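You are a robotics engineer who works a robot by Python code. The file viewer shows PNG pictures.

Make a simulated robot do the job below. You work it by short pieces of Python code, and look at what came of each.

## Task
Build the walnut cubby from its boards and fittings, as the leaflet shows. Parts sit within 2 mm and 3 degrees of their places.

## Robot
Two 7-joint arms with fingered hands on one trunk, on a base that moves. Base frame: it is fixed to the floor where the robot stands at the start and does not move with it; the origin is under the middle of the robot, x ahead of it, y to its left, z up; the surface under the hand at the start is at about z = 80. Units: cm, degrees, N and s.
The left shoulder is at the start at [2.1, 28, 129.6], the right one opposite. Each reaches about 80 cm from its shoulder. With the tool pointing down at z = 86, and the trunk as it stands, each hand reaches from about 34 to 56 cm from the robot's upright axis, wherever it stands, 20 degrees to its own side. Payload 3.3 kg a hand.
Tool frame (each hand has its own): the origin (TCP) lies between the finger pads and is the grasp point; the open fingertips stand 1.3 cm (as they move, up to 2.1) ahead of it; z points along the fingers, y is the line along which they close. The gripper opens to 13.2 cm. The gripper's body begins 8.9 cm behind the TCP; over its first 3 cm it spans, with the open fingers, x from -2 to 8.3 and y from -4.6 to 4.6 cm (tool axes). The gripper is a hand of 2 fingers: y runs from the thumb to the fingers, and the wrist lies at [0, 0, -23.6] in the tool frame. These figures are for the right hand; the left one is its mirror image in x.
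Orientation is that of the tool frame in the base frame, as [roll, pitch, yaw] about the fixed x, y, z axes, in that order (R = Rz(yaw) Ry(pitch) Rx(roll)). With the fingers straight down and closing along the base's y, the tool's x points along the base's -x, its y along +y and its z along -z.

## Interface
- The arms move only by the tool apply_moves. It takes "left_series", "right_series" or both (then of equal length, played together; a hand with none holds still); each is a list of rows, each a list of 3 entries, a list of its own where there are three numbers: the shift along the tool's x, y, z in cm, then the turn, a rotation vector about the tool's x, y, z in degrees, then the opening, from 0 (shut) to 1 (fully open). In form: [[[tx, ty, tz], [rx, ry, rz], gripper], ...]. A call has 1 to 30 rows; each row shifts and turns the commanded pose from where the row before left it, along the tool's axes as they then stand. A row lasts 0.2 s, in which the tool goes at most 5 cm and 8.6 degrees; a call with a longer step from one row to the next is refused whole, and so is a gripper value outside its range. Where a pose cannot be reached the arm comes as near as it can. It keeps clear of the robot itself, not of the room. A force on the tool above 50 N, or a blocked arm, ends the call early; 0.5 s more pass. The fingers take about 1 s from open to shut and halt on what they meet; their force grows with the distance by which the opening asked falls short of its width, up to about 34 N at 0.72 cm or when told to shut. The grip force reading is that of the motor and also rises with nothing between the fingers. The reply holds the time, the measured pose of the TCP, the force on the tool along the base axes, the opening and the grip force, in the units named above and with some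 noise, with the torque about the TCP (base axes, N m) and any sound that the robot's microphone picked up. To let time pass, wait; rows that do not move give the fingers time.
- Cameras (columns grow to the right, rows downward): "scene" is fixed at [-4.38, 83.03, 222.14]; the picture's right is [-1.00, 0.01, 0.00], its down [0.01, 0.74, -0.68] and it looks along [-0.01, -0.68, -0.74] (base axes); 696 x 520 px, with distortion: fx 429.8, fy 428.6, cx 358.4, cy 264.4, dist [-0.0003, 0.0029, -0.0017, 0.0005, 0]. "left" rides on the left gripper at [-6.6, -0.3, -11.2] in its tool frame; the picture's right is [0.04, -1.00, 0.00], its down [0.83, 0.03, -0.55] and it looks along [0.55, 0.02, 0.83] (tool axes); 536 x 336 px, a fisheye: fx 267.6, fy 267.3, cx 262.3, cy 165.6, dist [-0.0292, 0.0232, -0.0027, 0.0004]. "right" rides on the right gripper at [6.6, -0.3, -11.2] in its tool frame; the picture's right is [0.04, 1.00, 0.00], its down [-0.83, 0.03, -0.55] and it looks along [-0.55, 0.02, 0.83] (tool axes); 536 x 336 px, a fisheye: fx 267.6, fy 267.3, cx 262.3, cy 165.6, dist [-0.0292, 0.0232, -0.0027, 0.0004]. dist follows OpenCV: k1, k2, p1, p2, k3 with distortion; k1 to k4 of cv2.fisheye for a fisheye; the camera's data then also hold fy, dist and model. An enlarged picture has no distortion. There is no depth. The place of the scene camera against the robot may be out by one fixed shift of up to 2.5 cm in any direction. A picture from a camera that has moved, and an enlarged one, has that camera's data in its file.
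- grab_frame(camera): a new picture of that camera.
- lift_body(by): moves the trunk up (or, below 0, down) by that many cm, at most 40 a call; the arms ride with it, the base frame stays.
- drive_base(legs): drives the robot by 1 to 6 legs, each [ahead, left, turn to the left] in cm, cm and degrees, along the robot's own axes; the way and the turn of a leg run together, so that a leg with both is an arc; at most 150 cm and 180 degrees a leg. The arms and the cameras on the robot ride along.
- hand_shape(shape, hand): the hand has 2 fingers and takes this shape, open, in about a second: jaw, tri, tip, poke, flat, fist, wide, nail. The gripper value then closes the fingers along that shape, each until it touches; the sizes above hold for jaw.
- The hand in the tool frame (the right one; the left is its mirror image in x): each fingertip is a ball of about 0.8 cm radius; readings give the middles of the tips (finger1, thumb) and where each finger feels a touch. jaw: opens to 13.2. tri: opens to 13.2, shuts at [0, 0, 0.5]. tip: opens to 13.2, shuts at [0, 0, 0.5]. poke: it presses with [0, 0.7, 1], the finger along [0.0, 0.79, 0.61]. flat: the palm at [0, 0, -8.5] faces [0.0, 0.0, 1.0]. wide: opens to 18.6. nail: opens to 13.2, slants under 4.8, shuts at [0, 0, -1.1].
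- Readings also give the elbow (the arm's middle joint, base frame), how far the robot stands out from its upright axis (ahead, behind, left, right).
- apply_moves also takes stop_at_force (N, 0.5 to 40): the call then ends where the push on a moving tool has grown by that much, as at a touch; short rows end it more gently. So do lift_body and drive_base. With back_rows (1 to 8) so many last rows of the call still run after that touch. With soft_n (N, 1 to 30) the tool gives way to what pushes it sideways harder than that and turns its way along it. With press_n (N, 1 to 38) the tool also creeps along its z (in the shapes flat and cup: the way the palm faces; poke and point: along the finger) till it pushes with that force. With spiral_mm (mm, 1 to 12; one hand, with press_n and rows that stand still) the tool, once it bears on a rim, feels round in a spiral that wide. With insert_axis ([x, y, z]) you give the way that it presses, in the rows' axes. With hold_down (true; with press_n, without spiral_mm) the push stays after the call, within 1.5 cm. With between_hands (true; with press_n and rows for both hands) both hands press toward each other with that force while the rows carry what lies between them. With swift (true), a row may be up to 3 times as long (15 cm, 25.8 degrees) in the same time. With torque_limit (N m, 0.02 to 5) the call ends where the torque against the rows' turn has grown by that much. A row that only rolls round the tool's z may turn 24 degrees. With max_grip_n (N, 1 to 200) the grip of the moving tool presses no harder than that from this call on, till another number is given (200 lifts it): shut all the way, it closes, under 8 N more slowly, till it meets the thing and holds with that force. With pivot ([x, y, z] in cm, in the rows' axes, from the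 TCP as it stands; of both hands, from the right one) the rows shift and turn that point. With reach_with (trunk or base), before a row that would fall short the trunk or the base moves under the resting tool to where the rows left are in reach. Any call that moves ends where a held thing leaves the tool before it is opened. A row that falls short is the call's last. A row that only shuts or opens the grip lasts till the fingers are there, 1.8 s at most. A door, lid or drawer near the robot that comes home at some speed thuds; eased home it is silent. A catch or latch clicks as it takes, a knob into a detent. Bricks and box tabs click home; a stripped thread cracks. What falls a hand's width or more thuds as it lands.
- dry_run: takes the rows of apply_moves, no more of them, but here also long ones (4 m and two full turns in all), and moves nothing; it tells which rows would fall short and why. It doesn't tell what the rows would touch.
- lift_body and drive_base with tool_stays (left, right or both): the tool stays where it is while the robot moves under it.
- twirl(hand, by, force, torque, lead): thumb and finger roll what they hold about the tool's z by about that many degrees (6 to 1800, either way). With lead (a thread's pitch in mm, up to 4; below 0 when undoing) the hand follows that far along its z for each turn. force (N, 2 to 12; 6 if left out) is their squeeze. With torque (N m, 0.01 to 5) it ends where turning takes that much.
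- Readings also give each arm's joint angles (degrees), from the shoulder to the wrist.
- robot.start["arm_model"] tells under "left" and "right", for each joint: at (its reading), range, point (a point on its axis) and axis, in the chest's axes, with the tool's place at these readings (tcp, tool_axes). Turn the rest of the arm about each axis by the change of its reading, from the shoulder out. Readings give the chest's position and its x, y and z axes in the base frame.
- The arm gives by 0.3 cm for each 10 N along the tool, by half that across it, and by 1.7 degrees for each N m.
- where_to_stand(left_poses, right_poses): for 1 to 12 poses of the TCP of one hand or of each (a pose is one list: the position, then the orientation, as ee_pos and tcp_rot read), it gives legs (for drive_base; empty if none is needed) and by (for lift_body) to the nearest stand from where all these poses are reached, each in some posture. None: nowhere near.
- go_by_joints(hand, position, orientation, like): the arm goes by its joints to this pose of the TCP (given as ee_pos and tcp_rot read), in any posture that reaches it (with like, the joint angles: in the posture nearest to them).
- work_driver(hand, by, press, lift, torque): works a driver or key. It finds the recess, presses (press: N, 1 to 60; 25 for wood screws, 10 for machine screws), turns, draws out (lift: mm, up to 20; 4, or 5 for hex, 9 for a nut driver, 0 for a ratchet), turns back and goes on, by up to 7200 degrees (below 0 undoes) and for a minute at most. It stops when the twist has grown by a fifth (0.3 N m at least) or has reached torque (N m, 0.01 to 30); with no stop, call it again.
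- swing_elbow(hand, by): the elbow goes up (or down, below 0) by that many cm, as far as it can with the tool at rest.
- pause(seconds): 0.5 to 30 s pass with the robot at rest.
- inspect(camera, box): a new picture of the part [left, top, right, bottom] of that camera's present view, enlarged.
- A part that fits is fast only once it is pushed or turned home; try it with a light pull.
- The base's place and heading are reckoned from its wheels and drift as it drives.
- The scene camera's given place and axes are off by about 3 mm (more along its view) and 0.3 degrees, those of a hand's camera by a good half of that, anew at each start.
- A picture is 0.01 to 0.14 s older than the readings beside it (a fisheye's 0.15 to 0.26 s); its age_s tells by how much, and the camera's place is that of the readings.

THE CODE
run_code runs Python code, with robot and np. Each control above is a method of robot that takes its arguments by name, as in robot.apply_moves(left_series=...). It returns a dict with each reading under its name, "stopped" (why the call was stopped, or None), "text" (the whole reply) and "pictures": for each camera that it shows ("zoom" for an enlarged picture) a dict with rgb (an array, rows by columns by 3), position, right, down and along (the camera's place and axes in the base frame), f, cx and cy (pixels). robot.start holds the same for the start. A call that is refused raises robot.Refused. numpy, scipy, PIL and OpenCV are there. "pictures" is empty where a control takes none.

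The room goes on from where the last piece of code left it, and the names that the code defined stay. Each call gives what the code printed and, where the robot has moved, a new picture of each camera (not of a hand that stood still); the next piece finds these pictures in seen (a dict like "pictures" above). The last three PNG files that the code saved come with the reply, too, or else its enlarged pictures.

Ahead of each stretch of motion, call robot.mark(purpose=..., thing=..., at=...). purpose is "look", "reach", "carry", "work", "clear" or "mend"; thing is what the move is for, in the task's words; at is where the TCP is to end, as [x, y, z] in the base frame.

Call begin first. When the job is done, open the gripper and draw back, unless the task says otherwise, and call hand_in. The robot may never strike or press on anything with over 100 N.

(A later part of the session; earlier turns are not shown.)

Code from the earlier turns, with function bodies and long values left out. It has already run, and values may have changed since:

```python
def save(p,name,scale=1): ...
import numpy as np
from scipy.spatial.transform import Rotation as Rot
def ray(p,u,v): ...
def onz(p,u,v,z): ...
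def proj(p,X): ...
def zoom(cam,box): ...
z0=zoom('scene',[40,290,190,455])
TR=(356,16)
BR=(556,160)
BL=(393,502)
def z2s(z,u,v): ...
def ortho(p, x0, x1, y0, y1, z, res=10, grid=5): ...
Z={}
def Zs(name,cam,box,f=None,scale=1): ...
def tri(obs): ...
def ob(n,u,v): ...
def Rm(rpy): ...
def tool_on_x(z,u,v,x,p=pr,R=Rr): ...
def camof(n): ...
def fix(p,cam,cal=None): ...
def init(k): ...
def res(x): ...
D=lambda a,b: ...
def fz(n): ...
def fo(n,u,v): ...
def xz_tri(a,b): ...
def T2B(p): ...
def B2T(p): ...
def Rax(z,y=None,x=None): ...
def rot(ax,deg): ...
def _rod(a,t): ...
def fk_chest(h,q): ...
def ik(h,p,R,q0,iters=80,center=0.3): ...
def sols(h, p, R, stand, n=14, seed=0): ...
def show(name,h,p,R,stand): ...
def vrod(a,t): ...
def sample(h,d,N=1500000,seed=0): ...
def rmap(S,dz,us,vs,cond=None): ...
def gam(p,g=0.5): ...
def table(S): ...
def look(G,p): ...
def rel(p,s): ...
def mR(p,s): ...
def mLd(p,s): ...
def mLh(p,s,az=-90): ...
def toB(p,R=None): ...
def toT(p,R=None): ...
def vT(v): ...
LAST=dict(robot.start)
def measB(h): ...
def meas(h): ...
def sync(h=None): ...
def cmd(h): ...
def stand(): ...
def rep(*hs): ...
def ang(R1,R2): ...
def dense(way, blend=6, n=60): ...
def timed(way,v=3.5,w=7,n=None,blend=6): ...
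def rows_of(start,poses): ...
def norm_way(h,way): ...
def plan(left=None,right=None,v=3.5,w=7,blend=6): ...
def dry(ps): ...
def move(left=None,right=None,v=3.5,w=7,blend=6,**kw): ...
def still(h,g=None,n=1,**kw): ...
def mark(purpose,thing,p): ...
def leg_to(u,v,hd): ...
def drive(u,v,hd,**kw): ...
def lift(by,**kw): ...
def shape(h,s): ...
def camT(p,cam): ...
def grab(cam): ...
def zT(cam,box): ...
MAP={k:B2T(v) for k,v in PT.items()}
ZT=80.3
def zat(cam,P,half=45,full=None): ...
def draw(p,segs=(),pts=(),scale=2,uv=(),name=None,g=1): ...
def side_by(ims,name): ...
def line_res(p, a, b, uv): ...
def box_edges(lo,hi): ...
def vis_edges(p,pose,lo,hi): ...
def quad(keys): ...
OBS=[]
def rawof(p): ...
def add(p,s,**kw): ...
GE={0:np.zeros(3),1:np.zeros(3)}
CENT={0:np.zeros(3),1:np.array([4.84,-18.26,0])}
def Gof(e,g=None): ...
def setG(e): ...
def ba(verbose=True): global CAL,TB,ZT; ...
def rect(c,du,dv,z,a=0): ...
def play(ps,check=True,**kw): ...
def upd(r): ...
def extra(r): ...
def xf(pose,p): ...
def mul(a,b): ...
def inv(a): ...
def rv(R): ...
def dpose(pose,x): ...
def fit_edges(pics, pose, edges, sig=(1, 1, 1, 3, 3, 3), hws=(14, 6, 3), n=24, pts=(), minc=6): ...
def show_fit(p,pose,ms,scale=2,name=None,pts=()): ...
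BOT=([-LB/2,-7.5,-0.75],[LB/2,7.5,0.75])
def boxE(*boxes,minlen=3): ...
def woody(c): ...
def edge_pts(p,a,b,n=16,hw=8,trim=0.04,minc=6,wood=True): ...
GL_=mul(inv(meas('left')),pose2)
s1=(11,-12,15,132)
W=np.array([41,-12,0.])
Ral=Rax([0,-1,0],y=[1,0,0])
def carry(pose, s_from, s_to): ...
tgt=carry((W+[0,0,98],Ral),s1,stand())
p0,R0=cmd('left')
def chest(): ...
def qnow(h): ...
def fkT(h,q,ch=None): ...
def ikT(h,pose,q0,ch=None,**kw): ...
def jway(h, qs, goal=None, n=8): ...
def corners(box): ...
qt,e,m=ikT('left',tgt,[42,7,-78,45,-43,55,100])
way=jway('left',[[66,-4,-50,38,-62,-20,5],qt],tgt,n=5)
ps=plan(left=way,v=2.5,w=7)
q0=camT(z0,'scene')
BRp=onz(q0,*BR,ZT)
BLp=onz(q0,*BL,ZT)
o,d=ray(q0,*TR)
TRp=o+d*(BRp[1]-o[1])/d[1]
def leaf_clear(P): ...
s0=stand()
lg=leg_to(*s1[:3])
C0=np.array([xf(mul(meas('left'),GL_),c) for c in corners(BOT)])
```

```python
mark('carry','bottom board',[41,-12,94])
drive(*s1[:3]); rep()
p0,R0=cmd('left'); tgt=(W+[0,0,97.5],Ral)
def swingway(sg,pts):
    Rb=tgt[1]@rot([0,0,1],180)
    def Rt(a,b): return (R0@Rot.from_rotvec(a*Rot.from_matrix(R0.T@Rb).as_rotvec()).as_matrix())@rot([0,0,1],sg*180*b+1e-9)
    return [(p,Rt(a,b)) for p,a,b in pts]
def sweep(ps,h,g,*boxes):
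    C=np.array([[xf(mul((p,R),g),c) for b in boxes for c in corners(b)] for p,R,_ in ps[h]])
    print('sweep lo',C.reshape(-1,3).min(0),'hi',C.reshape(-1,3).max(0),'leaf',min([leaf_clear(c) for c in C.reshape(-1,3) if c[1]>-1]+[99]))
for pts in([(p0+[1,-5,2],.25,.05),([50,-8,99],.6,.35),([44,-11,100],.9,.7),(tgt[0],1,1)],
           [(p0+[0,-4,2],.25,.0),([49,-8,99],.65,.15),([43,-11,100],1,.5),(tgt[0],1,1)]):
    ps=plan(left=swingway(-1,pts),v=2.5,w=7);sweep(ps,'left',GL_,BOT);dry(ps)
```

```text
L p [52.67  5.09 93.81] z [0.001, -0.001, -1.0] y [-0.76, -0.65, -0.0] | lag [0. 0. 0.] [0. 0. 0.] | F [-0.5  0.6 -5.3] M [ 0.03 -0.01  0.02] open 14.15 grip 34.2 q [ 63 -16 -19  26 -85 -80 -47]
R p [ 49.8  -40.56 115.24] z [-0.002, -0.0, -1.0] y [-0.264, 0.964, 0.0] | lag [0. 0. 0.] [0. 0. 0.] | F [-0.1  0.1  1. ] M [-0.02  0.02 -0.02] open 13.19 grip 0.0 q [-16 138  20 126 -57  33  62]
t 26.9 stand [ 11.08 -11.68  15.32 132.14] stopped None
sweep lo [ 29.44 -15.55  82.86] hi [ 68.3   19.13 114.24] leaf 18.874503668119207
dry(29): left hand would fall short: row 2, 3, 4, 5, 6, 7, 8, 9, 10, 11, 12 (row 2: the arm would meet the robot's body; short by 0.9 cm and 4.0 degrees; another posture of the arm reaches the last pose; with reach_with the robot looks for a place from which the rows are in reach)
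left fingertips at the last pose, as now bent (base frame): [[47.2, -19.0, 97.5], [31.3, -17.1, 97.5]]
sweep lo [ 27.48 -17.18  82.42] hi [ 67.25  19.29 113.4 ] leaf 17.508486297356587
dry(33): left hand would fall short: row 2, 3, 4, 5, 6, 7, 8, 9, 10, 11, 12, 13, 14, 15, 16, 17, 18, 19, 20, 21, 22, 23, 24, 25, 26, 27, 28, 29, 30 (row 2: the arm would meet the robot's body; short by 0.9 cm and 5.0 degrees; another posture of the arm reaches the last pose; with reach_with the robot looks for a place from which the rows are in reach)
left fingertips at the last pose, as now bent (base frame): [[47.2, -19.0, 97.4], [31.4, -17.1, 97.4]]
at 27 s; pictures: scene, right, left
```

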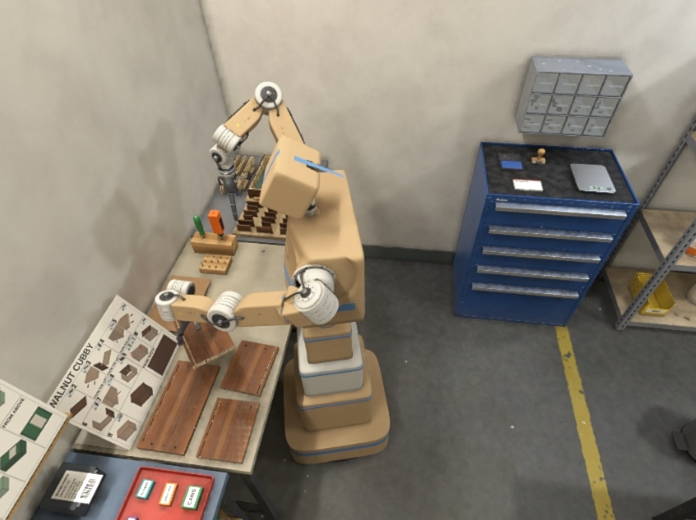

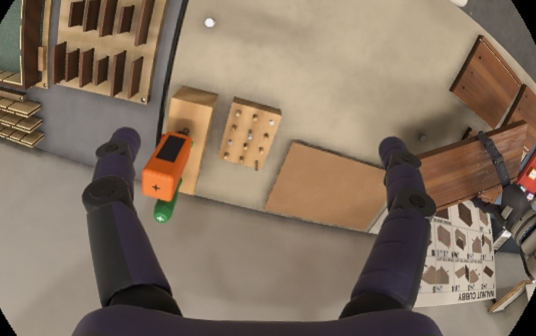

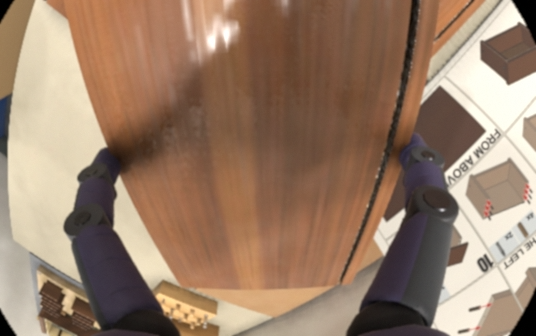

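```python
def leaf_min(C):
    C=C.reshape(-1,3);k=C[:,1]>-3
    return float(leaf_clear(C[k]).min()) if k.any() else 99
def sweep(ps,h,g,*boxes,quiet=False):
    C=np.array([[xf(mul((p,R),g),c) for b in boxes for c in corners(b)] for p,R,_ in ps[h]]).reshape(-1,3)
    if not quiet: print('sweep lo',C.min(0),'hi',C.max(0),'leaf %.1f'%leaf_min(C))
    return C
qt,e,m=ikT('left',tgt,[42,7,-78,45,-43,55,100]);print(qt)
for mid in([62,0,-60,55,-62,-15,15],[66,-5,-70,50,-60,-10,20],[64,-2,-65,52,-65,-15,30],[62,3,-65,60,-60,0,25]):
    way=jway('left',[mid,qt],tgt,n=5);ps=plan(left=way,v=2.5,w=7);print(mid);sweep(ps,'left',GL_,BOT);dry(ps)
```

```text
[ 39.76  11.53 -68.44  59.39 -47.48  44.48 102.17]
[62, 0, -60, 55, -62, -15, 15]
sweep lo [ 33.3  -17.56  81.95] hi [ 74.73  19.36 112.55] leaf 0.9
dry(29): every row is in reach
left fingertips at the last pose, as now bent (base frame): [[47.2, -19.0, 97.5], [31.3, -17.1, 97.5]]
[66, -5, -70, 50, -60, -10, 20]
sweep lo [ 33.08 -20.39  83.1 ] hi [ 74.01  19.21 114.1 ] leaf 0.9
dry(29): every row is in reach
left fingertips at the last pose, as now bent (base frame): [[47.2, -19.0, 97.5], [31.3, -17.1, 97.5]]
[64, -2, -65, 52, -65, -15, 30]
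sweep lo [ 33.38 -18.94  81.52] hi [ 72.94  19.41 111.77] leaf 1.2
dry(28): every row is in reach
left fingertips at the last pose, as now bent (base frame): [[47.2, -19.0, 97.5], [31.3, -17.1, 97.5]]
[62, 3, -65, 60, -60, 0, 25]
sweep lo [ 32.97 -17.21  82.87] hi [ 74.34  19.3  114.  ] leaf 1.6
dry(29): every row is in reach
left fingertips at the last pose, as now bent (base frame): [[47.2, -19.0, 97.5], [31.3, -17.1, 97.5]]
at 27 s; pictures: scene
```

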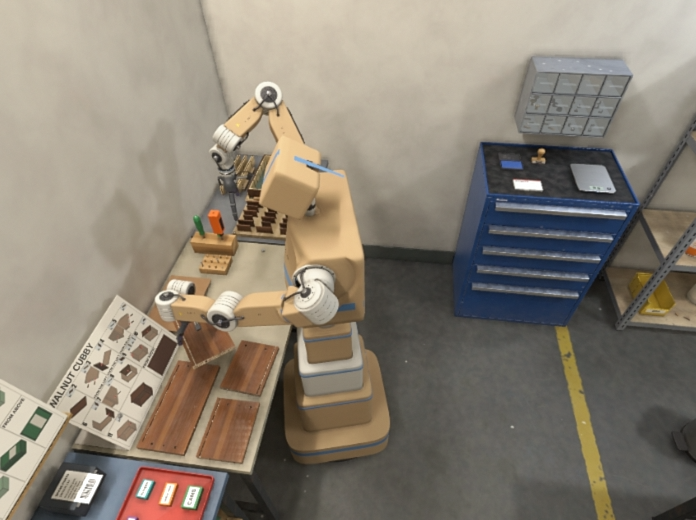

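```python
cands=[]
for mid in([62,3,-65,60,-60,0,25],[68,3,-75,66,-62,0,25],[72,5,-80,72,-65,0,30]):
  for ex in(0,-25,25,45):
    way=jway('left',[mid,qt],tgt,n=5);n=len(way)
    way=[(p+np.sin(np.pi*(i+1)/n)*np.array([-3,0,1.5]),R@rot([0,0,1],1e-9+ex*np.interp((i+1)/n,[0,.25,.5,1],[0,1,.7,0]))) for i,(p,R) in enumerate(way)]
    ps=plan(left=way,v=2.5,w=7);C=sweep(ps,'left',GL_,BOT,quiet=True)
    if leaf_min(C)>3.5 and C[:,2].min()>83:
        print(mid,ex,round(leaf_min(C),1),C.min(0),C.max(0));r=dry(ps)
        if 'every row' in r['text']: cands.append(ps)
print(len(cands))
```

```text
[62, 3, -65, 60, -60, 0, 25] 25 4.0 [ 31.27 -19.37  83.07] [ 71.48  19.24 114.56]
dry(30): left hand would fall short: row 6 (row 6: the arm would meet the robot's body; short by 1.1 cm and 3.0 degrees; another posture of the arm reaches the last pose; with reach_with the robot looks for a place from which the rows are in reach)
left fingertips at the last pose, as now bent (base frame): [[47.2, -19.0, 97.5], [31.4, -17.1, 97.5]]
[68, 3, -75, 66, -62, 0, 25] 0 3.5 [ 28.84 -18.81  83.35] [ 73.07  19.39 114.94]
dry(30): left hand would fall short: row 5, 6, 7, 8, 9, 10, 11, 12, 13, 14, 15, 16, 28, 29 (row 5: the arm would meet the robot's body; short by 1.1 cm and 3.0 degrees; another posture of the arm reaches the last pose; with reach_with the robot looks for a place from which the rows are in reach)
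left fingertips at the last pose, as now bent (base frame): [[47.2, -19.0, 97.5], [31.3, -17.1, 97.4]]
[68, 3, -75, 66, -62, 0, 25] 25 4.2 [ 28.45 -21.24  83.24] [ 71.89  19.46 114.78]
dry(33): left hand would fall short: row 6, 7, 8, 9, 10, 11, 12, 13, 14, 15, 16, 17, 18, 19, 20, 21, 22, 23, 24, 25, 26, 27, 28, 29, 30 (row 6: the arm would meet the robot's body; short by 4.6 cm and 9.0 degrees; another posture of the arm reaches the last pose; with reach_with the robot looks for a place from which the rows are in reach)
left fingertips at the last pose, as now bent (base frame): [[47.2, -19.0, 97.5], [31.4, -17.1, 97.5]]
[68, 3, -75, 66, -62, 0, 25] 45 4.6 [ 28.22 -22.29  83.14] [ 70.52  19.5  114.67]
dry(36): left hand would fall short: row 5, 6, 7, 8, 9, 10, 11, 12, 13, 14, 15, 16, 17, 18, 19, 20, 21, 22, 23, 24, 25, 26, 27, 28, 29, 30 (row 5: the arm would meet the robot's body; short by 0.9 cm and 3.0 degrees; another posture of the arm reaches the last pose; with reach_with the robot looks for a place from which the rows are in reach)
left fingertips at the last pose, as now bent (base frame): [[47.2, -19.0, 97.5], [31.3, -17.1, 97.5]]
[72, 5, -80, 72, -65, 0, 30] 0 3.8 [ 26.2  -17.42  83.32] [ 73.97  19.55 114.5 ]
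dry(31): left hand would fall short: row 5, 6, 7, 8, 9, 10, 11, 12, 13, 14, 15, 16, 17, 18, 19, 20, 21, 22, 23, 24, 25, 26, 27, 28, 29, 30 (row 5: the arm would meet the robot's body; short by 2.3 cm and 6.0 degrees; another posture of the arm reaches the last pose; with reach_with the robot looks for a place from which the rows are in reach)
left fingertips at the last pose, as now bent (base frame): [[47.2, -19.0, 97.5], [31.3, -17.1, 97.5]]
[72, 5, -80, 72, -65, 0, 30] 25 4.3 [ 25.89 -19.74  83.2 ] [ 72.53  19.61 114.47]
dry(34): left hand would fall short: row 4, 5, 6, 7, 8, 9, 10, 11, 12, 13, 14, 15, 16, 17, 18, 19, 20, 21, 22, 23, 24, 25, 26, 27, 28, 29, 30 (row 4: the arm would meet the robot's body; short by 4.4 cm and 11.0 degrees; another posture of the arm reaches the last pose; with reach_with the robot looks for a place from which the rows are in reach)
left fingertips at the last pose, as now bent (base frame): [[47.2, -19.0, 97.5], [31.3, -17.1, 97.5]]
[72, 5, -80, 72, -65, 0, 30] 45 4.6 [ 25.75 -20.83  83.12] [ 71.23  19.65 114.42]
dry(37): left hand would fall short: row 3, 4, 5, 6, 7, 8, 9, 10, 11, 12, 13, 14, 15, 16, 17, 18, 19, 20, 21, 22, 23, 24, 25, 26, 27, 28, 29, 30 (row 3: the arm would meet the robot's body; short by 4.0 cm and 10.0 degrees; another posture of the arm reaches the last pose; with reach_with the robot looks for a place from which the rows are in reach)
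left fingertips at the last pose, as now bent (base frame): [[47.2, -19.1, 97.5], [31.3, -17.1, 97.5]]
0
at 27 s; pictures: scene
```

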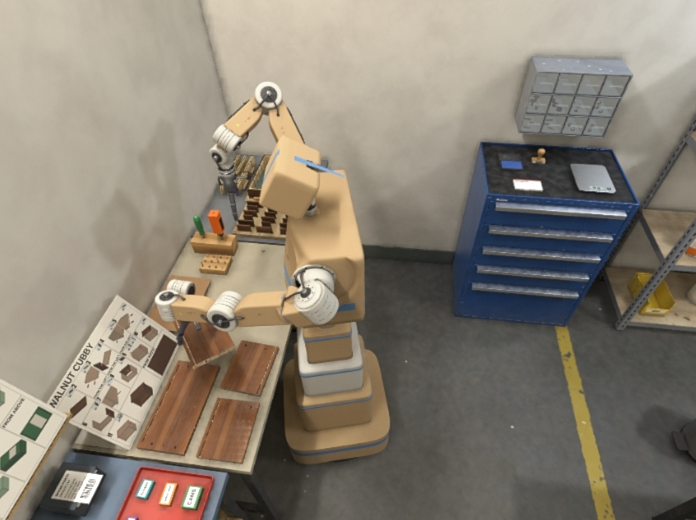

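```python
ok=None
for ex,w0 in((30,.3),(35,.1),(35,0)):
    way=jway('left',[[62,3,-65,60,-60,0,25],qt],tgt,n=5);n=len(way)
    way=[(p+np.interp((i+1)/n,[0,.25,.55,.85,1],[0,w0,1,.8,0])*np.array([-3,0,2.0]),R@rot([0,0,1],1e-9+ex*np.interp((i+1)/n,[0,.25,.5,1],[0,1,.7,0]))) for i,(p,R) in enumerate(way)]
    ps=plan(left=way,v=2.7,w=7.8);C=sweep(ps,'left',GL_,BOT);r=dry(ps)
    if 'every row' in r['text'] and leaf_min(C)>2.8 and C[:,2].min()>82.8: ok=ps;break
if ok:
    ok['left']+= [ok['left'][-1]]*2
    r=play(ok,check=False);rep()
```

```text
sweep lo [ 30.44 -19.85  83.32] hi [ 72.06  19.25 115.2 ] leaf 3.8
dry(28): every row is in reach
left fingertips at the last pose, as now bent (base frame): [[47.2, -19.0, 97.5], [31.4, -17.1, 97.5]]
>> stopped in row 9 (left hand): the held thing left the tool; the commanded pose is now the measured one
L p [54.99 -7.02 98.57] z [0.254, -0.541, -0.802] y [-0.686, -0.685, 0.245] | lag [0. 0. 0.] [0. 0. 0.] | F [ 0.3  0.5 -0.4] M [-0.01 -0.    0.04] open 2.09 grip 34.1 q [ 47 -11 -19  60 -84 -53 -34]
R p [ 49.8  -40.68 115.26] z [-0.002, 0.001, -1.0] y [-0.264, 0.964, 0.002] | lag [-0.   -0.12  0.02] [ 0.1  0.  -0. ] | F [-0.5  0.1  0.1] M [0.   0.04 0.01] open 13.19 grip 0.0 q [-16 138  20 126 -57  32  62]
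t 29.1 stand [ 11.08 -11.69  15.22 132.26] stopped stopped in row 9 (left hand): the held thing left the tool; the commanded pose is now the measured one
at 29 s; pictures: scene, left
```

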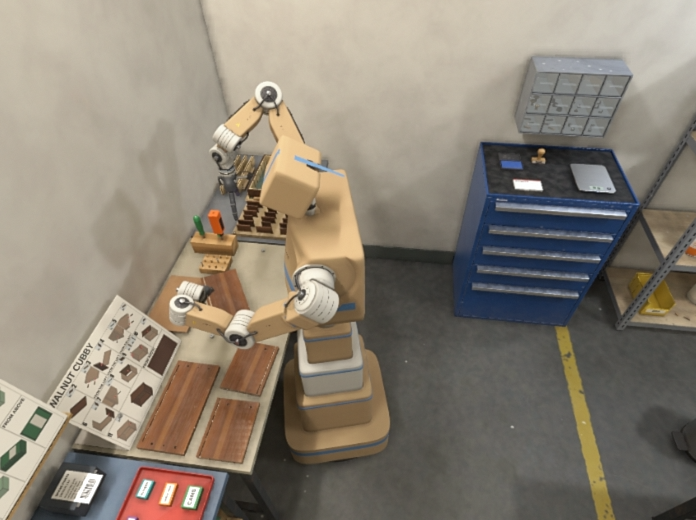

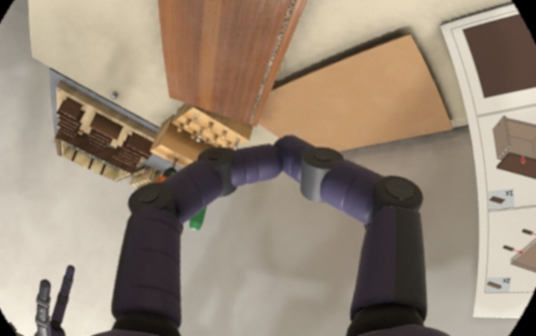

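```python
r=upd(robot.pause(seconds=0.6)); extra(r)
zs=zT('scene',[140,225,290,345]); zr=zT('right',[170,10,440,240]); zl=zT('left',[120,0,460,190])
QH=quad(['H_nl','H_nr','H_fr','H_fl']); QP=[(MAP['P_nl'],MAP['P_nr']),(MAP['P_nr'],MAP['P_fr'])]
draw(zs,QH+QP,[MAP['cam1']],1.6,name='a.png');draw(zr,QH+QP,[MAP['cam1']],name='b.png');draw(zl,QH+QP,name='c.png')
```

```text
at 30 s; pictures: scene, left, a.png, b.png, c.png
```

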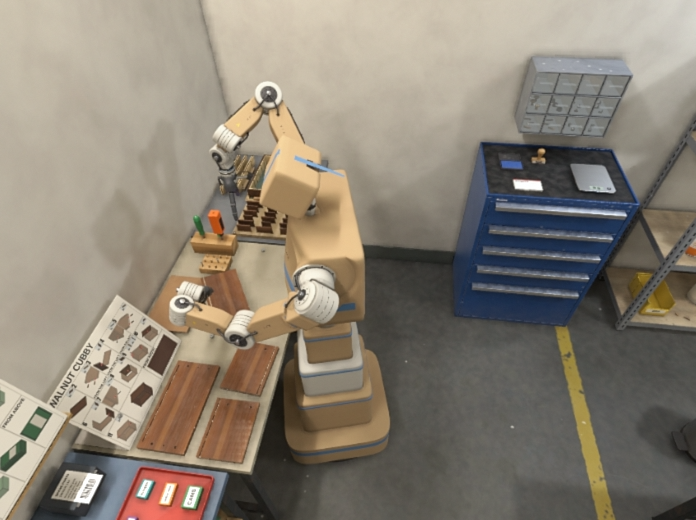

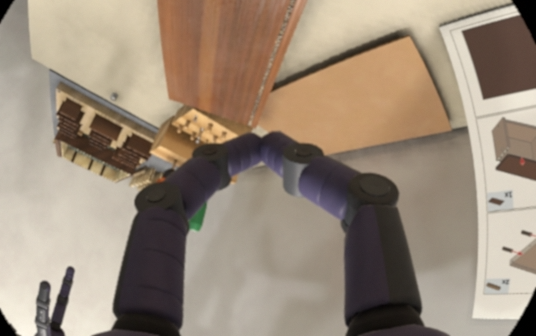

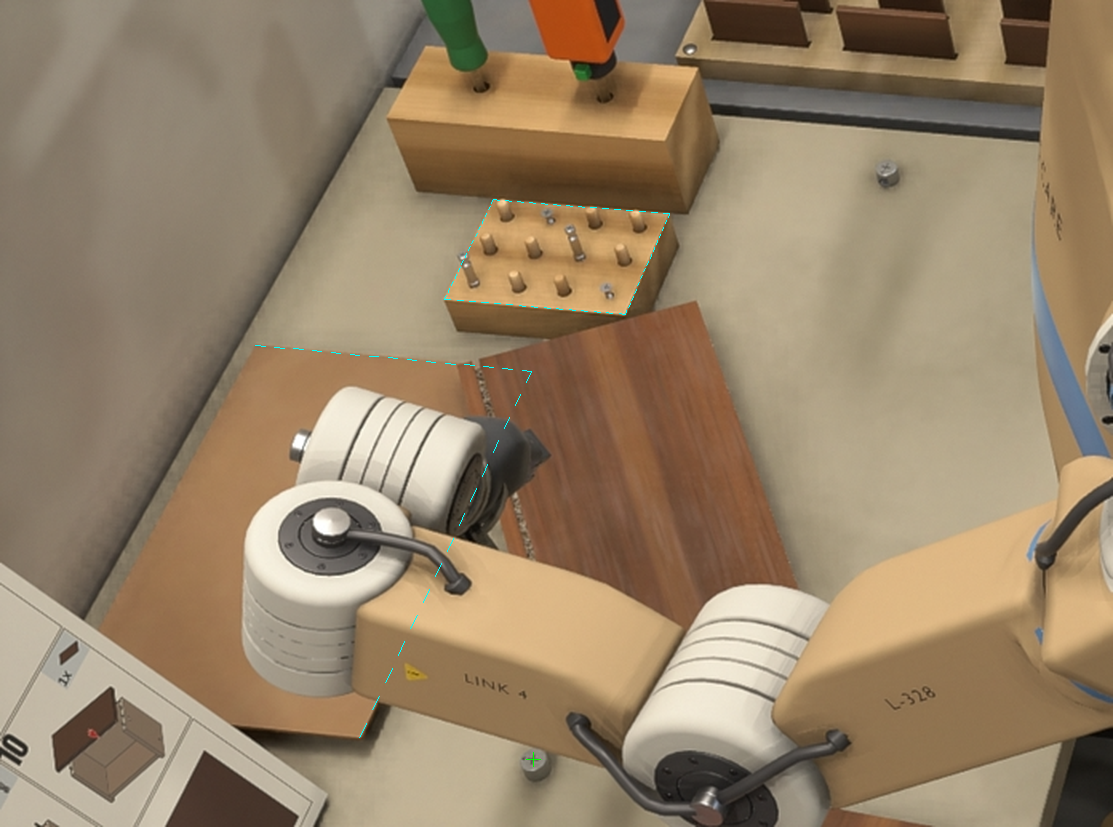

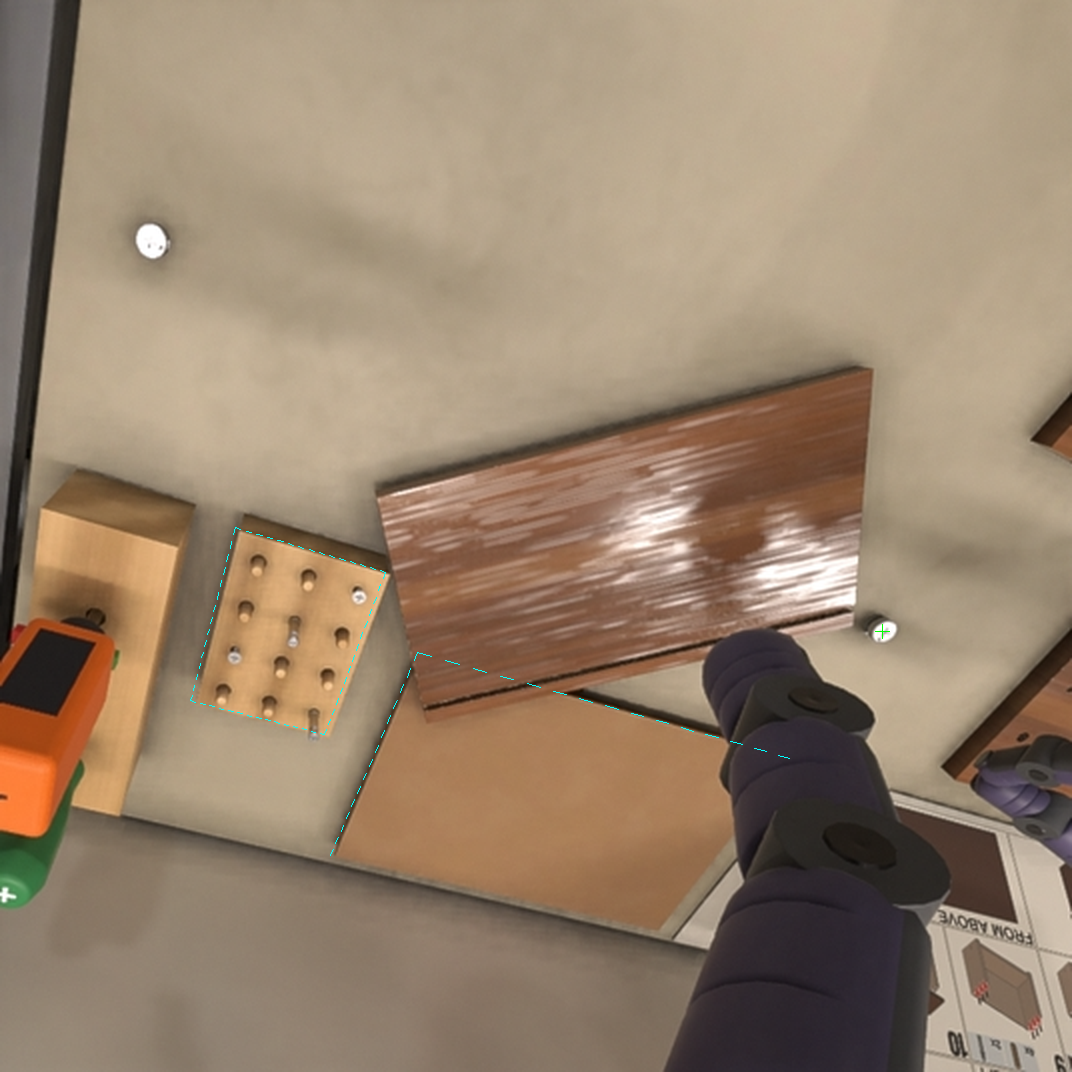

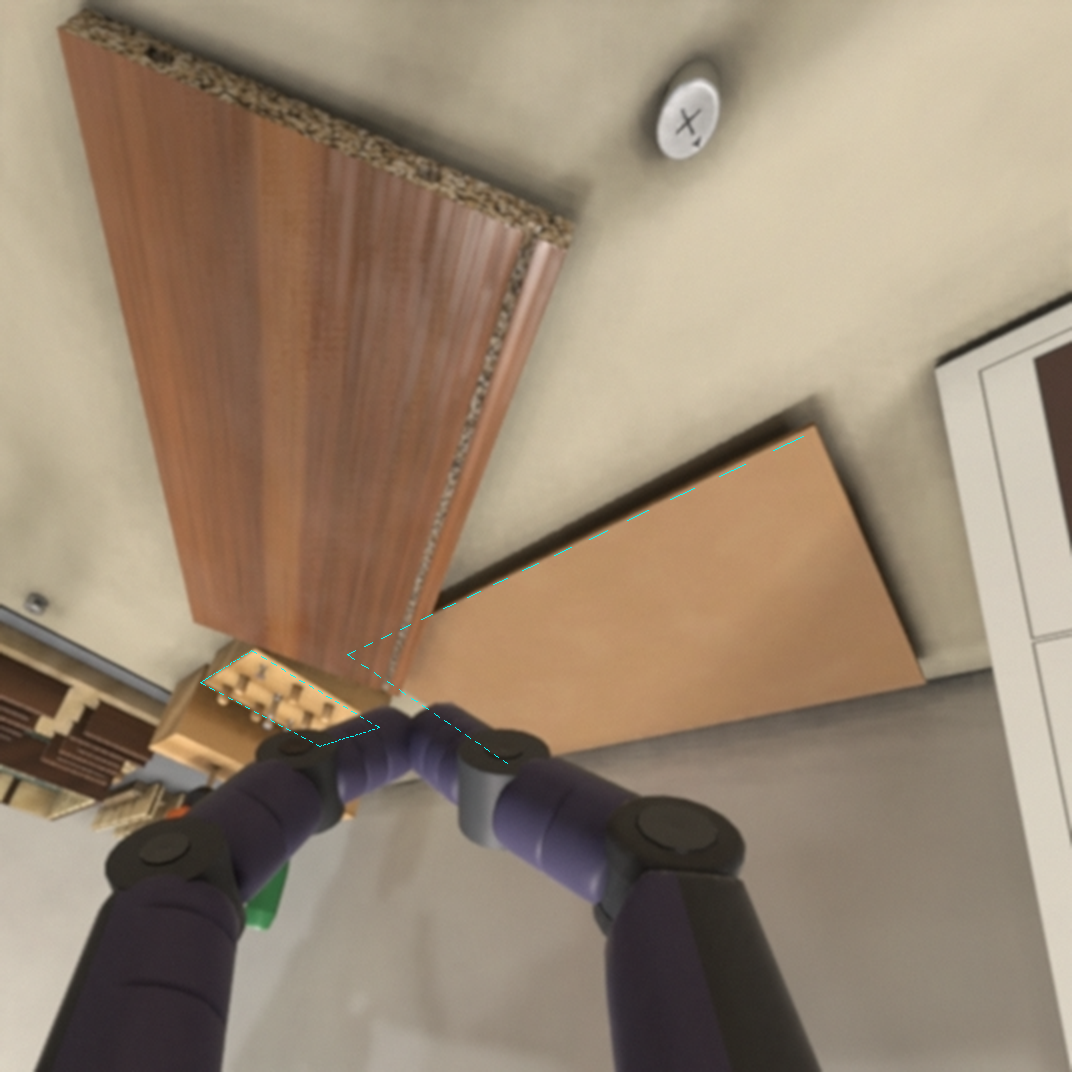

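```python
EP=2;GE[2]=GE[1].copy();CENT[2]=np.r_[LAST['robot x, y, heading'][:2],0]
add(zr,2,H_nl=(388,574),H_nr=(237,529),H_fl=(328,737),H_fr=(194,702),scr1=(359,596),scr2=(234,657),cam1=(882,631),S_nl0=(194,505),A_c1=(1071,461),cam2=(151,241))
add(zl,2,cam1=(687,121),P_nl=(816,426),H_nl=(254,650),H_nr=(202,682),cam2=(37,603))
add(zs,1.6,cam2=(887,168),S_fl=(387,119),S_hole=(604,96),S_nl0=(689,212))
OBS.append((rawof(Z['lBo']),'left',0,'cam2',789/2,691/2));MAP['cam2']=np.array([47.5,-50.3,81.3])
ba()
def Rz(a): return rot([0,0,1],a+1e-12)
def rel2T(p,s=None): s=s or stand(); return Rz(s[2])@np.array(p,float)+[s[0],s[1],0]
def T2rel(p,s=None): s=s or stand(); return Rz(-s[2])@(np.array(p,float)-[s[0],s[1],0])
def dirv(az,el=0): a,e=np.radians([az,el]); return np.array([np.cos(a)*np.cos(e),np.sin(a)*np.cos(e),np.sin(e)])
S=stand();print(S)
for k in('A','B'):
    c=np.mean([MAP[k+'_c%d'%i] for i in(1,2,3,4)],0);d=MAP[k+'_c4']+MAP[k+'_c3']-MAP[k+'_c1']-MAP[k+'_c2'];print(k,c,T2rel(c),np.degrees(np.arctan2(d[1],d[0])))
print('top',[T2rel(MAP['T_c%d'%i]) for i in(1,4)],'cam1',T2rel(MAP['cam1']))
s0=(0,0,0,128)
for az in(-90,-75,-60):
    j=np.array([32,25,0])+8*dirv(az+90); show('B join %d'%az,'left',j+[0,0,91.5],Rax(dirv(az),x=[0,0,1]),s0)
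show('A join L','left',[22,6,100],Rax(dirv(-90),x=[0,0,-1]),s0)
show('A join R','right',[22,6,90.5],Rax(dirv(90),x=[0,0,1]),s0)
show('W alpha','left',[33,-12,97.8],Rax(dirv(-90),x=[0,0,-1]),s0)
show('W beta','left',[35,-12,90.5],Rax(dirv(-90),x=[0,0,1]),s0)
show('handover','left',[32,-12,89.5],Rax(dirv(-90),x=[1,0,0]),s0)
show('screw a','right',[33,-11,126],Rax([0,0,-1],y=[0,1,0]),s0)
show('screw b','right',[35,-11,127.5],Rax([0,0,-1],y=[0,1,0]),s0)
```

```text
rms 0.99 CAL {'scene': array([-1.89,  0.9 , -1.41,  0.15, -0.09,  0.34]), 'left': array([ 0.06, -0.42,  0.29, -0.17,  0.13, -0.07]), 'right': array([ 0.05,  0.07,  0.09, -0.06,  0.04,  0.2 ])} ZT 80.02 1.52 G {0: array([0., 0., 0.]), 1: array([ 0.17, -0.53,  0.02]), 2: array([ 0.19, -0.36,  0.15])}
sd [0.31 0.32 0.22 0.09 0.11 0.1  0.04 0.06 0.06 0.08 0.07 0.09 0.07 0.09 0.08 0.08 0.07 0.09 0.06 0.04 0.07 0.05 0.04 0.07 0.1  0.1 ]
  big left 0 A_c3 [-0.16  2.32]
  big left 1 Bo_nl [-2.4   2.21]
  big left 1 A_c4 [-3.57  0.26]
  big right 1 Bo_nr [-5.14  2.76]
  big right 1 Bo_fl [-2.32  2.25]
  big right 2 cam1 [2.64 0.42]
  big right 2 A_c1 [-11.    -9.48]
  big left 2 cam2 [-2.25  3.47]
(np.float64(11.096515161467275), np.float64(-11.845977800579023), np.float64(15.104899618698955), 132.25)
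A [35.84  9.46 81.54] [29.44 14.12 81.54] 85.08482751419716
B [36.18 32.77 81.54] [35.84 36.54 81.54] 89.90483246035556
top [array([40.66, 12.25, 81.54]), array([49.53, 42.95, 81.54])] cam1 [44.8  -1.93 81.15]
B join -90 NONE
B join -75 
     [ 34  46 -81  47  25  78 -25] margin 37 elbow [ 14.  47. 110.]
     [ 36  46 -69  47 -25  78 -65] margin 37 elbow [ 15.  47. 111.]
B join -60 
     [ 12  54 -50  69  -1  60 -49] margin 55 elbow [  7.  51. 110.]
     [ 21  55 -73  66  31  59 -27] margin 53 elbow [  9.  51. 111.]
     [  9  48 -29  65 -36  58 -73] margin 48 elbow [  7.  49. 108.]
A join L 
     [  2  44 -34 114 -42  28 114] margin 30 elbow [  5.  47. 106.]
     [ 18  55 -64 115 -17  31 121] margin 29 elbow [  9.  51. 110.]
A join R 
     [ 15  26 -64  88 -26  28 104] margin 49 elbow [ 10. -38. 102.]
W alpha 
     [ 30  11 -54  76 -38  22 111] margin 34 elbow [ 18.  32. 104.]
W beta 
     [ 40   6 -85  51  -7  45 -54] margin 29 elbow [ 21.  29. 106.]
     [ 37   3 -66  46 -33  43 -75] margin 26 elbow [ 20.  27. 105.]
     [ 50 -22 109  14  62 -70  73] margin 1 elbow [ 23.  20. 110.]
handover 
     [ 36   9 -83  57 -10  41  31] margin 32 elbow [ 19.  30. 105.]
     [ 31   5 -63  52 -35  38  11] margin 28 elbow [ 18.  28. 104.]
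     [ 48 -22 116  16  72 -64 147] margin 1 elbow [ 22.  20. 109.]
screw a 
     [ 152    3 -119   89  -70   63   80] margin 14 elbow [ 16. -27. 153.]
screw b 
     [ 154   -2 -127   80  -68   69   73] margin 16 elbow [ 16. -24. 154.]
at 30 s; pictures: none, as the robot has not moved
```

```python
OBS[:]=[o for o in OBS if not(o[2]==2 and o[3]=='A_c1')]; ba(False)
SIDE=([-7.5,-10,-0.75],[7.5,10,0.75])   # side lying flat: x across its depth, y toward its top end
def side_pose(k):
    c=np.mean([MAP[k+'_c%d'%i] for i in(1,2,3,4)],0);d=MAP[k+'_c4']+MAP[k+'_c3']-MAP[k+'_c1']-MAP[k+'_c2']
    return (np.array([c[0],c[1],ZT+0.75]),Rz(np.degrees(np.arctan2(d[1],d[0]))-90))
pA,pB=side_pose('A'),side_pose('B')
def down(azy): return Rax([0,0,-1],y=dirv(azy))
def yaw(R): return np.degrees(np.arctan2(R[1,0],R[0,0]))
S=stand();cA2=rel2T([30,6,0]);cB2=rel2T([31,26,0]);print(cA2,cB2,yaw(pA[1]),yaw(pB[1]))
aA=180+yaw(pA[1]);aA2=S[2]+90
cA=pA[0]*[1,1,0];cB=pB[0]*[1,1,0]
ps=plan(left=[([50,0,99],None,0.4),(cA+[0,0,92],down(aA),0.89),(cA+[0,0,81],),(cA+[0,0,83.5],),(cA2+[0,0,83.5],down(aA2)),(cA2+[0,0,81],)],blend=2);dry(ps)
show('A','left',cA+[0,0,81],down(aA),S);show('A2','left',cA2+[0,0,83],down(aA2),S);show('B','left',cB+[0,0,81],down(180),S);show('B2','left',cB2+[0,0,83],down(305),S)
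```

```text
[38.54  1.82  0.  ] [34.31 21.39  0.  ] -4.885082292474347 -0.06471521821637269
dry(28): every row is in reach
left fingertips at the last pose, as now bent (base frame): [[38.6, -3.0, 80.5], [38.7, -4.0, 80.6]]
A 
     [  65   14 -107   89  -67  -24  -36] margin 17 elbow [ 29.  27. 119.]
A2 
     [  70   -2 -109   78  -68  -16  -99] margin 16 elbow [ 32.  19. 121.]
     [  14   -6  -51   85   40 -101  102] margin 14 elbow [ 15.  13. 105.]
B 
     [ 54  44 -80  77 -68 -20 -79] margin 16 elbow [ 19.  39. 119.]
     [ 71 -19 113  79  59 -12  14] margin 4 elbow [ 33.  16. 122.]
B2 
     [  67   36 -103   98  -66  -22   80] margin 18 elbow [ 24.  36. 122.]
     [   0    0   -5  104    1 -103  -66] margin 12 elbow [  8.  17. 103.]
at 30 s; pictures: scene
```

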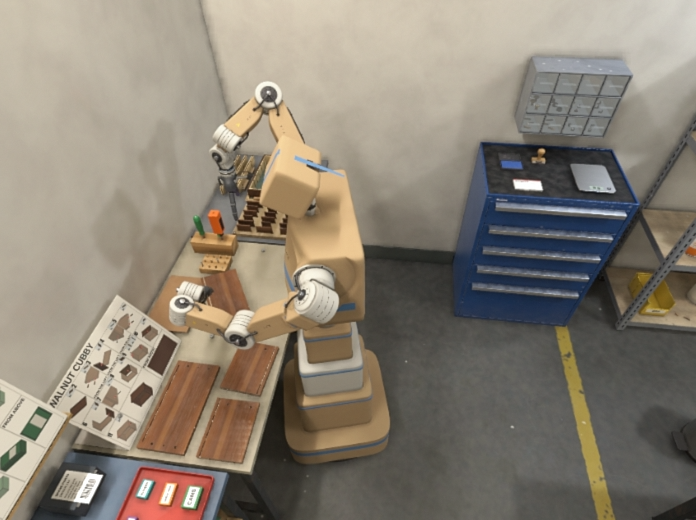

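```python
def move(left=None,right=None,v=3.5,w=7,blend=6,settle=0,**kw):
    ps=plan(left,right,v,w,blend)
    for h in ps: ps[h]+=[ps[h][-1]]*settle
    return play(ps,**kw)
mark('reach','right side board',cA+[0,0,80.8])
move(left=[([49,1,98],None,0.4),(cA+[1,-1,91],down(aA+3),0.89),(cA+[0,0,84],down(aA))],settle=2);rep('left')
z1=zT('left',[60,0,480,336])
p_,ms=fit_edges([z1],pA,boxE(SIDE),sig=(1,1,.03,.05,.05,3),hws=(12,6,3));show_fit(z1,p_,ms,1.5,'a.png')
```

```text
L p [35.9   9.71 83.85] z [0.003, -0.004, -1.0] y [-0.996, 0.092, -0.003] | lag [ 0.05  0.25 -0.15] [-0.2 -0.2 -0.4] | F [ 0.9 -0.4  0.3] M [-0.01 -0.01 -0.03] open 16.28 grip 0.1 q [  71   15 -109   98  -68  -21  -29]
t 34.4 stand [ 11.12 -11.76  15.04 132.18] stopped None
fit: d [ 0.28  0.13  0.   -0.65  0.01 -0.64] sd [0.01 0.01 0.01 0.08 0.05 0.04] inliers 100/102
at 34 s; pictures: scene, left, a.png
```

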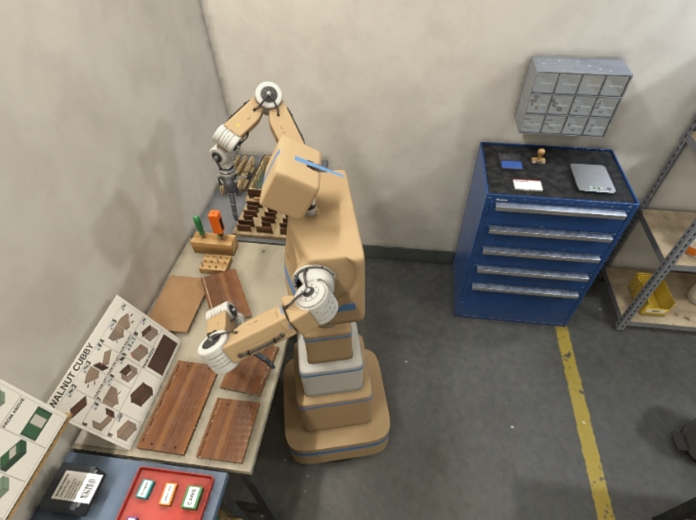

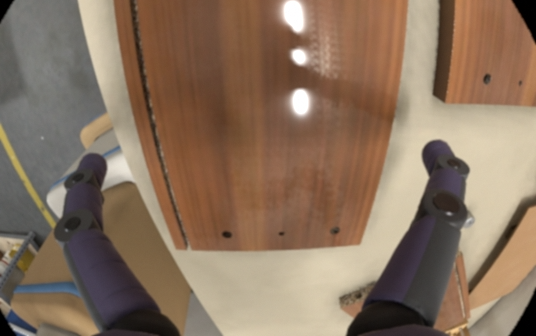

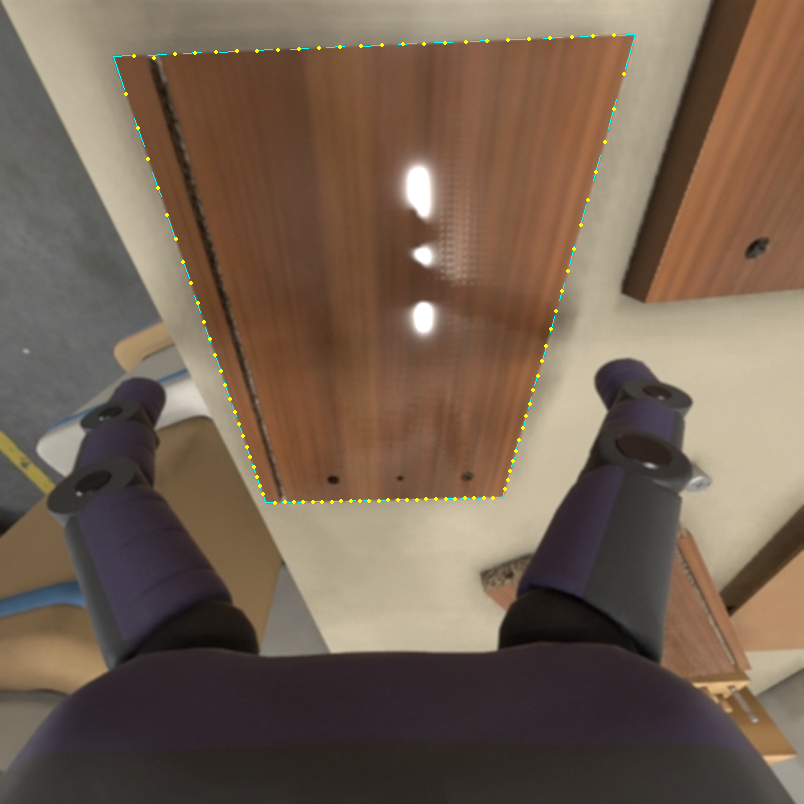

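```python
CALD=[]   # edge data of boards lying on the table, for later camera fits
def keep(key,pose,ms): CALD.append((key,pose,[(rawof(p),p['cam'],p['G'],a,b,uv) for p,a,b,uv in ms],EP))
keep('A0',p_,ms)
cA=p_[0]*[1,1,0];aA=180+yaw(p_[1])
r=move(left=[(cA+[0,0,80.8],down(aA))],v=0.6,stop_at_force=4)
if not r['stopped']:
    still('left',0.0,max_grip_n=22);rep('left');print(LAST['left_fingertips'],LAST.get('left_touch'))
    mark('carry','right side board',cA2+[0,0,80.9])
    r=move(left=[(cA+[0,0,83.2],),(cA2+[0,0,83.2],down(aA2)),(cA2+[0,0,81.6],)],v=1.2,w=5,blend=1.5);rep('left');print(LAST['left_fingertips'],LAST.get('left_touch'))
```

```text
L p [36.07  9.79 80.88] z [-0.002, 0.0, -1.0] y [-0.995, 0.097, 0.002] | lag [-0.06  0.19  0.08] [ 0.   0.1 -0. ] | F [-0.8 -0.4  5.8] M [-0.01  0.06 -0.01] open 14.99 grip 22.0 q [  68   14 -111   90  -64  -22  -35]
t 37.7 stand [ 11.12 -11.76  15.04 132.37] stopped None
[[0.01, 8.21, 0.03], [0.04, -8.18, -0.01]] [[-0.04, 7.51, -0.75], [-0.06, -7.45, -0.65]]
L p [38.63  2.05 81.36] z [-0.002, 0.001, -1.0] y [-0.26, 0.966, 0.002] | lag [ 0.09  0.23 -0.24] [ 0.1  0.1 -0. ] | F [-0.2 -0.5 -3.7] M [-0.    0.03  0.01] open 14.68 grip 22.7 q [  74   -5 -121   80  -59  -11  -94]
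t 41.8 stand [ 11.12 -11.76  15.04 132.25] stopped None
[[0.01, 8.18, 0.16], [0.0, -8.03, 0.02]] [[-0.01, 7.61, -0.64], [0.01, -7.44, -0.68]]
at 42 s; pictures: scene, left
```

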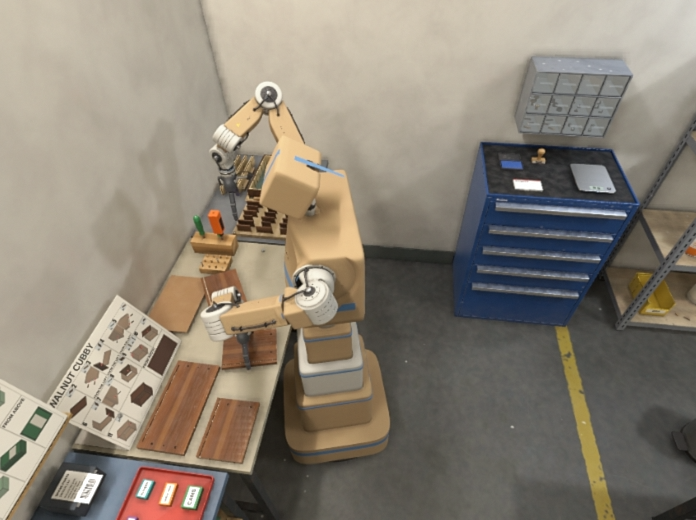

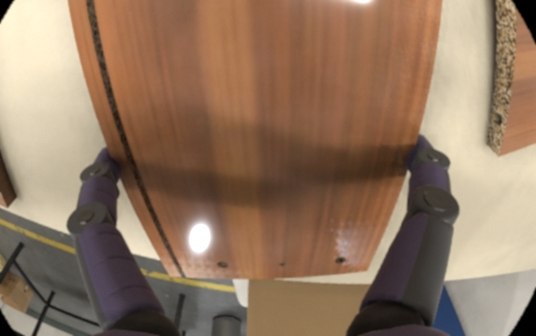

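```python
r=move(left=[(cA2+[0,0,80.9],)],v=0.3,stop_at_force=4);rep('left')
mark('clear','right side board',cA2+[0,0,85])
still('left',0.89)
mark('reach','left side board',cB+[0,0,80.8])
move(left=[(cA2+[0,0,85.5],),(cB+[0,-3,86],down(176)),(cB+[0,0,84],down(180))],blend=3,settle=2);rep('left')
z1=zT('left',[60,0,480,336])
p_,ms=fit_edges([z1],pB,boxE(SIDE),sig=(1,1,.03,.05,.05,3),hws=(12,6,3));show_fit(z1,p_,ms,1.2,'a.png');keep('B0',p_,ms)
```

```text
>> stopped in row 5 (left hand): the force on the tool changed by as much as was asked; the commanded pose now lies on the row's line, as far along as the tool got
L p [38.56  1.98 80.94] z [-0.003, 0.003, -1.0] y [-0.261, 0.965, 0.003] | lag [0. 0. 0.] [0. 0. 0.] | F [ 0.  -1.  -0.2] M [0.1  0.04 0.01] open 14.68 grip 22.4 q [  73   -5 -121   79  -58  -11  -95]
t 43.6 stand [ 11.12 -11.76  15.04 132.25] stopped stopped in row 5 (left hand): the force on the tool changed by as much as was asked; the commanded pose now lies on the row's line, as far along as the tool got
L p [36.3  32.93 83.75] z [0.002, -0.005, -1.0] y [-1.0, 0.008, -0.002] | lag [ 0.14  0.15 -0.25] [-0.3 -0.1 -0.5] | F [ 0.3  0.2 -0.7] M [-0.02 -0.01  0.  ] open 16.62 grip 0.1 q [  77   46 -114   88  -55   -8  -65]
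t 48.8 stand [ 11.12 -11.76  15.04 132.17] stopped None
fit: d [ 0.39  0.02  0.05 -0.14  0.02 -0.01] sd [0.01 0.01 0.01 0.08 0.07 0.04] inliers 98/99
at 49 s; pictures: scene, left, a.png
```

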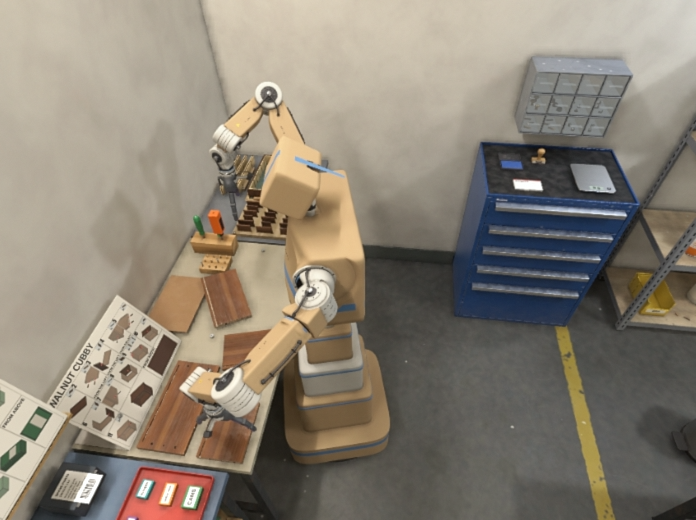

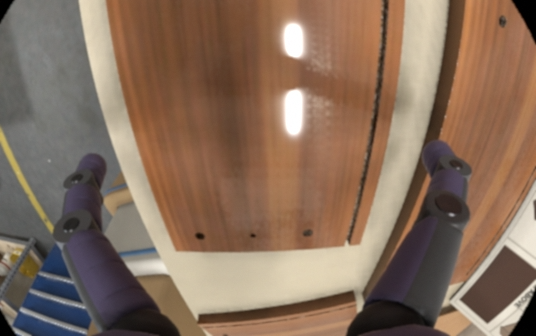

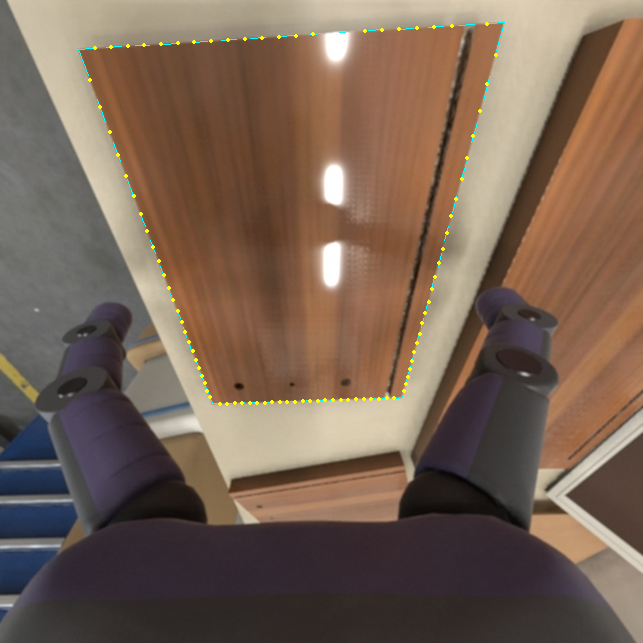

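```python
cB=p_[0]*[1,1,0];aB=180+yaw(p_[1])
r=move(left=[(cB+[0,-0.1,80.8],down(aB))],v=0.6,stop_at_force=4)
if not r['stopped']:
    still('left',0.0,max_grip_n=22);rep('left');print(LAST['left_fingertips'],LAST.get('left_touch'))
    mark('carry','left side board',cB2+[0,0,80.9])
    r=move(left=[(cB+[0,0,83.3],),((cB+cB2)/2+[0,0,83.3],down(242)),(cB2+[0,0,83.3],down(305)),(cB2+[0,0,81.6],)],v=1.2,w=5.5,blend=1.5);rep('left');print(LAST['left_fingertips'],LAST.get('left_touch'))
    if not r['stopped']:
        r=move(left=[(cB2+[0,0,80.9],)],v=0.3,stop_at_force=4);rep('left')
zr=zT('right',[170,10,440,240])
pose0=(np.array([53,-19,81.5]),Rz(-56))
draw(zr,pts=[MAP['cam1']],scale=2,name='a.png')
```

```text
L p [36.82 32.76 80.75] z [0.01, -0.005, -1.0] y [-1.0, 0.008, -0.01] | lag [ 0.27  0.06 -0.05] [-0.3 -0.6 -0.4] | F [-0.2 -0.8  6.7] M [ 0.03 -0.24  0.04] open 15.3 grip 22.0 q [  73   43 -115   81  -51   -7  -67]
t 53.0 stand [ 11.12 -11.76  15.04 132.18] stopped None
[[-0.02, 8.24, -0.13], [-0.01, -7.94, 0.2]] [[0.0, 7.87, -0.83], [0.04, -7.44, -0.37]]
L p [34.5  21.48 81.29] z [0.01, -0.006, -1.0] y [0.571, -0.821, 0.01] | lag [ 0.19  0.09 -0.31] [-0.3 -0.6 -0.2] | F [ 0.2 -0.8 -2.5] M [0.02 0.03 0.  ] open 15.05 grip 22.3 q [ 58  38 -92  96 -69 -27  73]
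t 59.2 stand [ 11.12 -11.76  15.04 132.13] stopped None
[[-0.04, 8.39, -0.27], [-0.06, -7.8, 0.19]] [[0.04, 7.82, -0.67], [-0.02, -7.21, -0.49]]
>> stopped in row 5 (left hand): the force on the tool changed by as much as was asked; the commanded pose now lies on the row's line, as far along as the tool got
L p [34.44 21.36 81.15] z [0.007, -0.004, -1.0] y [0.573, -0.82, 0.007] | lag [0. 0. 0.] [0. 0. 0.] | F [ 0.9  0.4 -0.9] M [0.06 0.04 0.04] open 15.05 grip 22.0 q [ 58  37 -92  95 -68 -28  73]
t 60.7 stand [ 11.12 -11.76  15.04 132.13] stopped stopped in row 5 (left hand): the force on the tool changed by as much as was asked; the commanded pose now lies on the row's line, as far along as the tool got
at 61 s; pictures: scene, left, a.png
```

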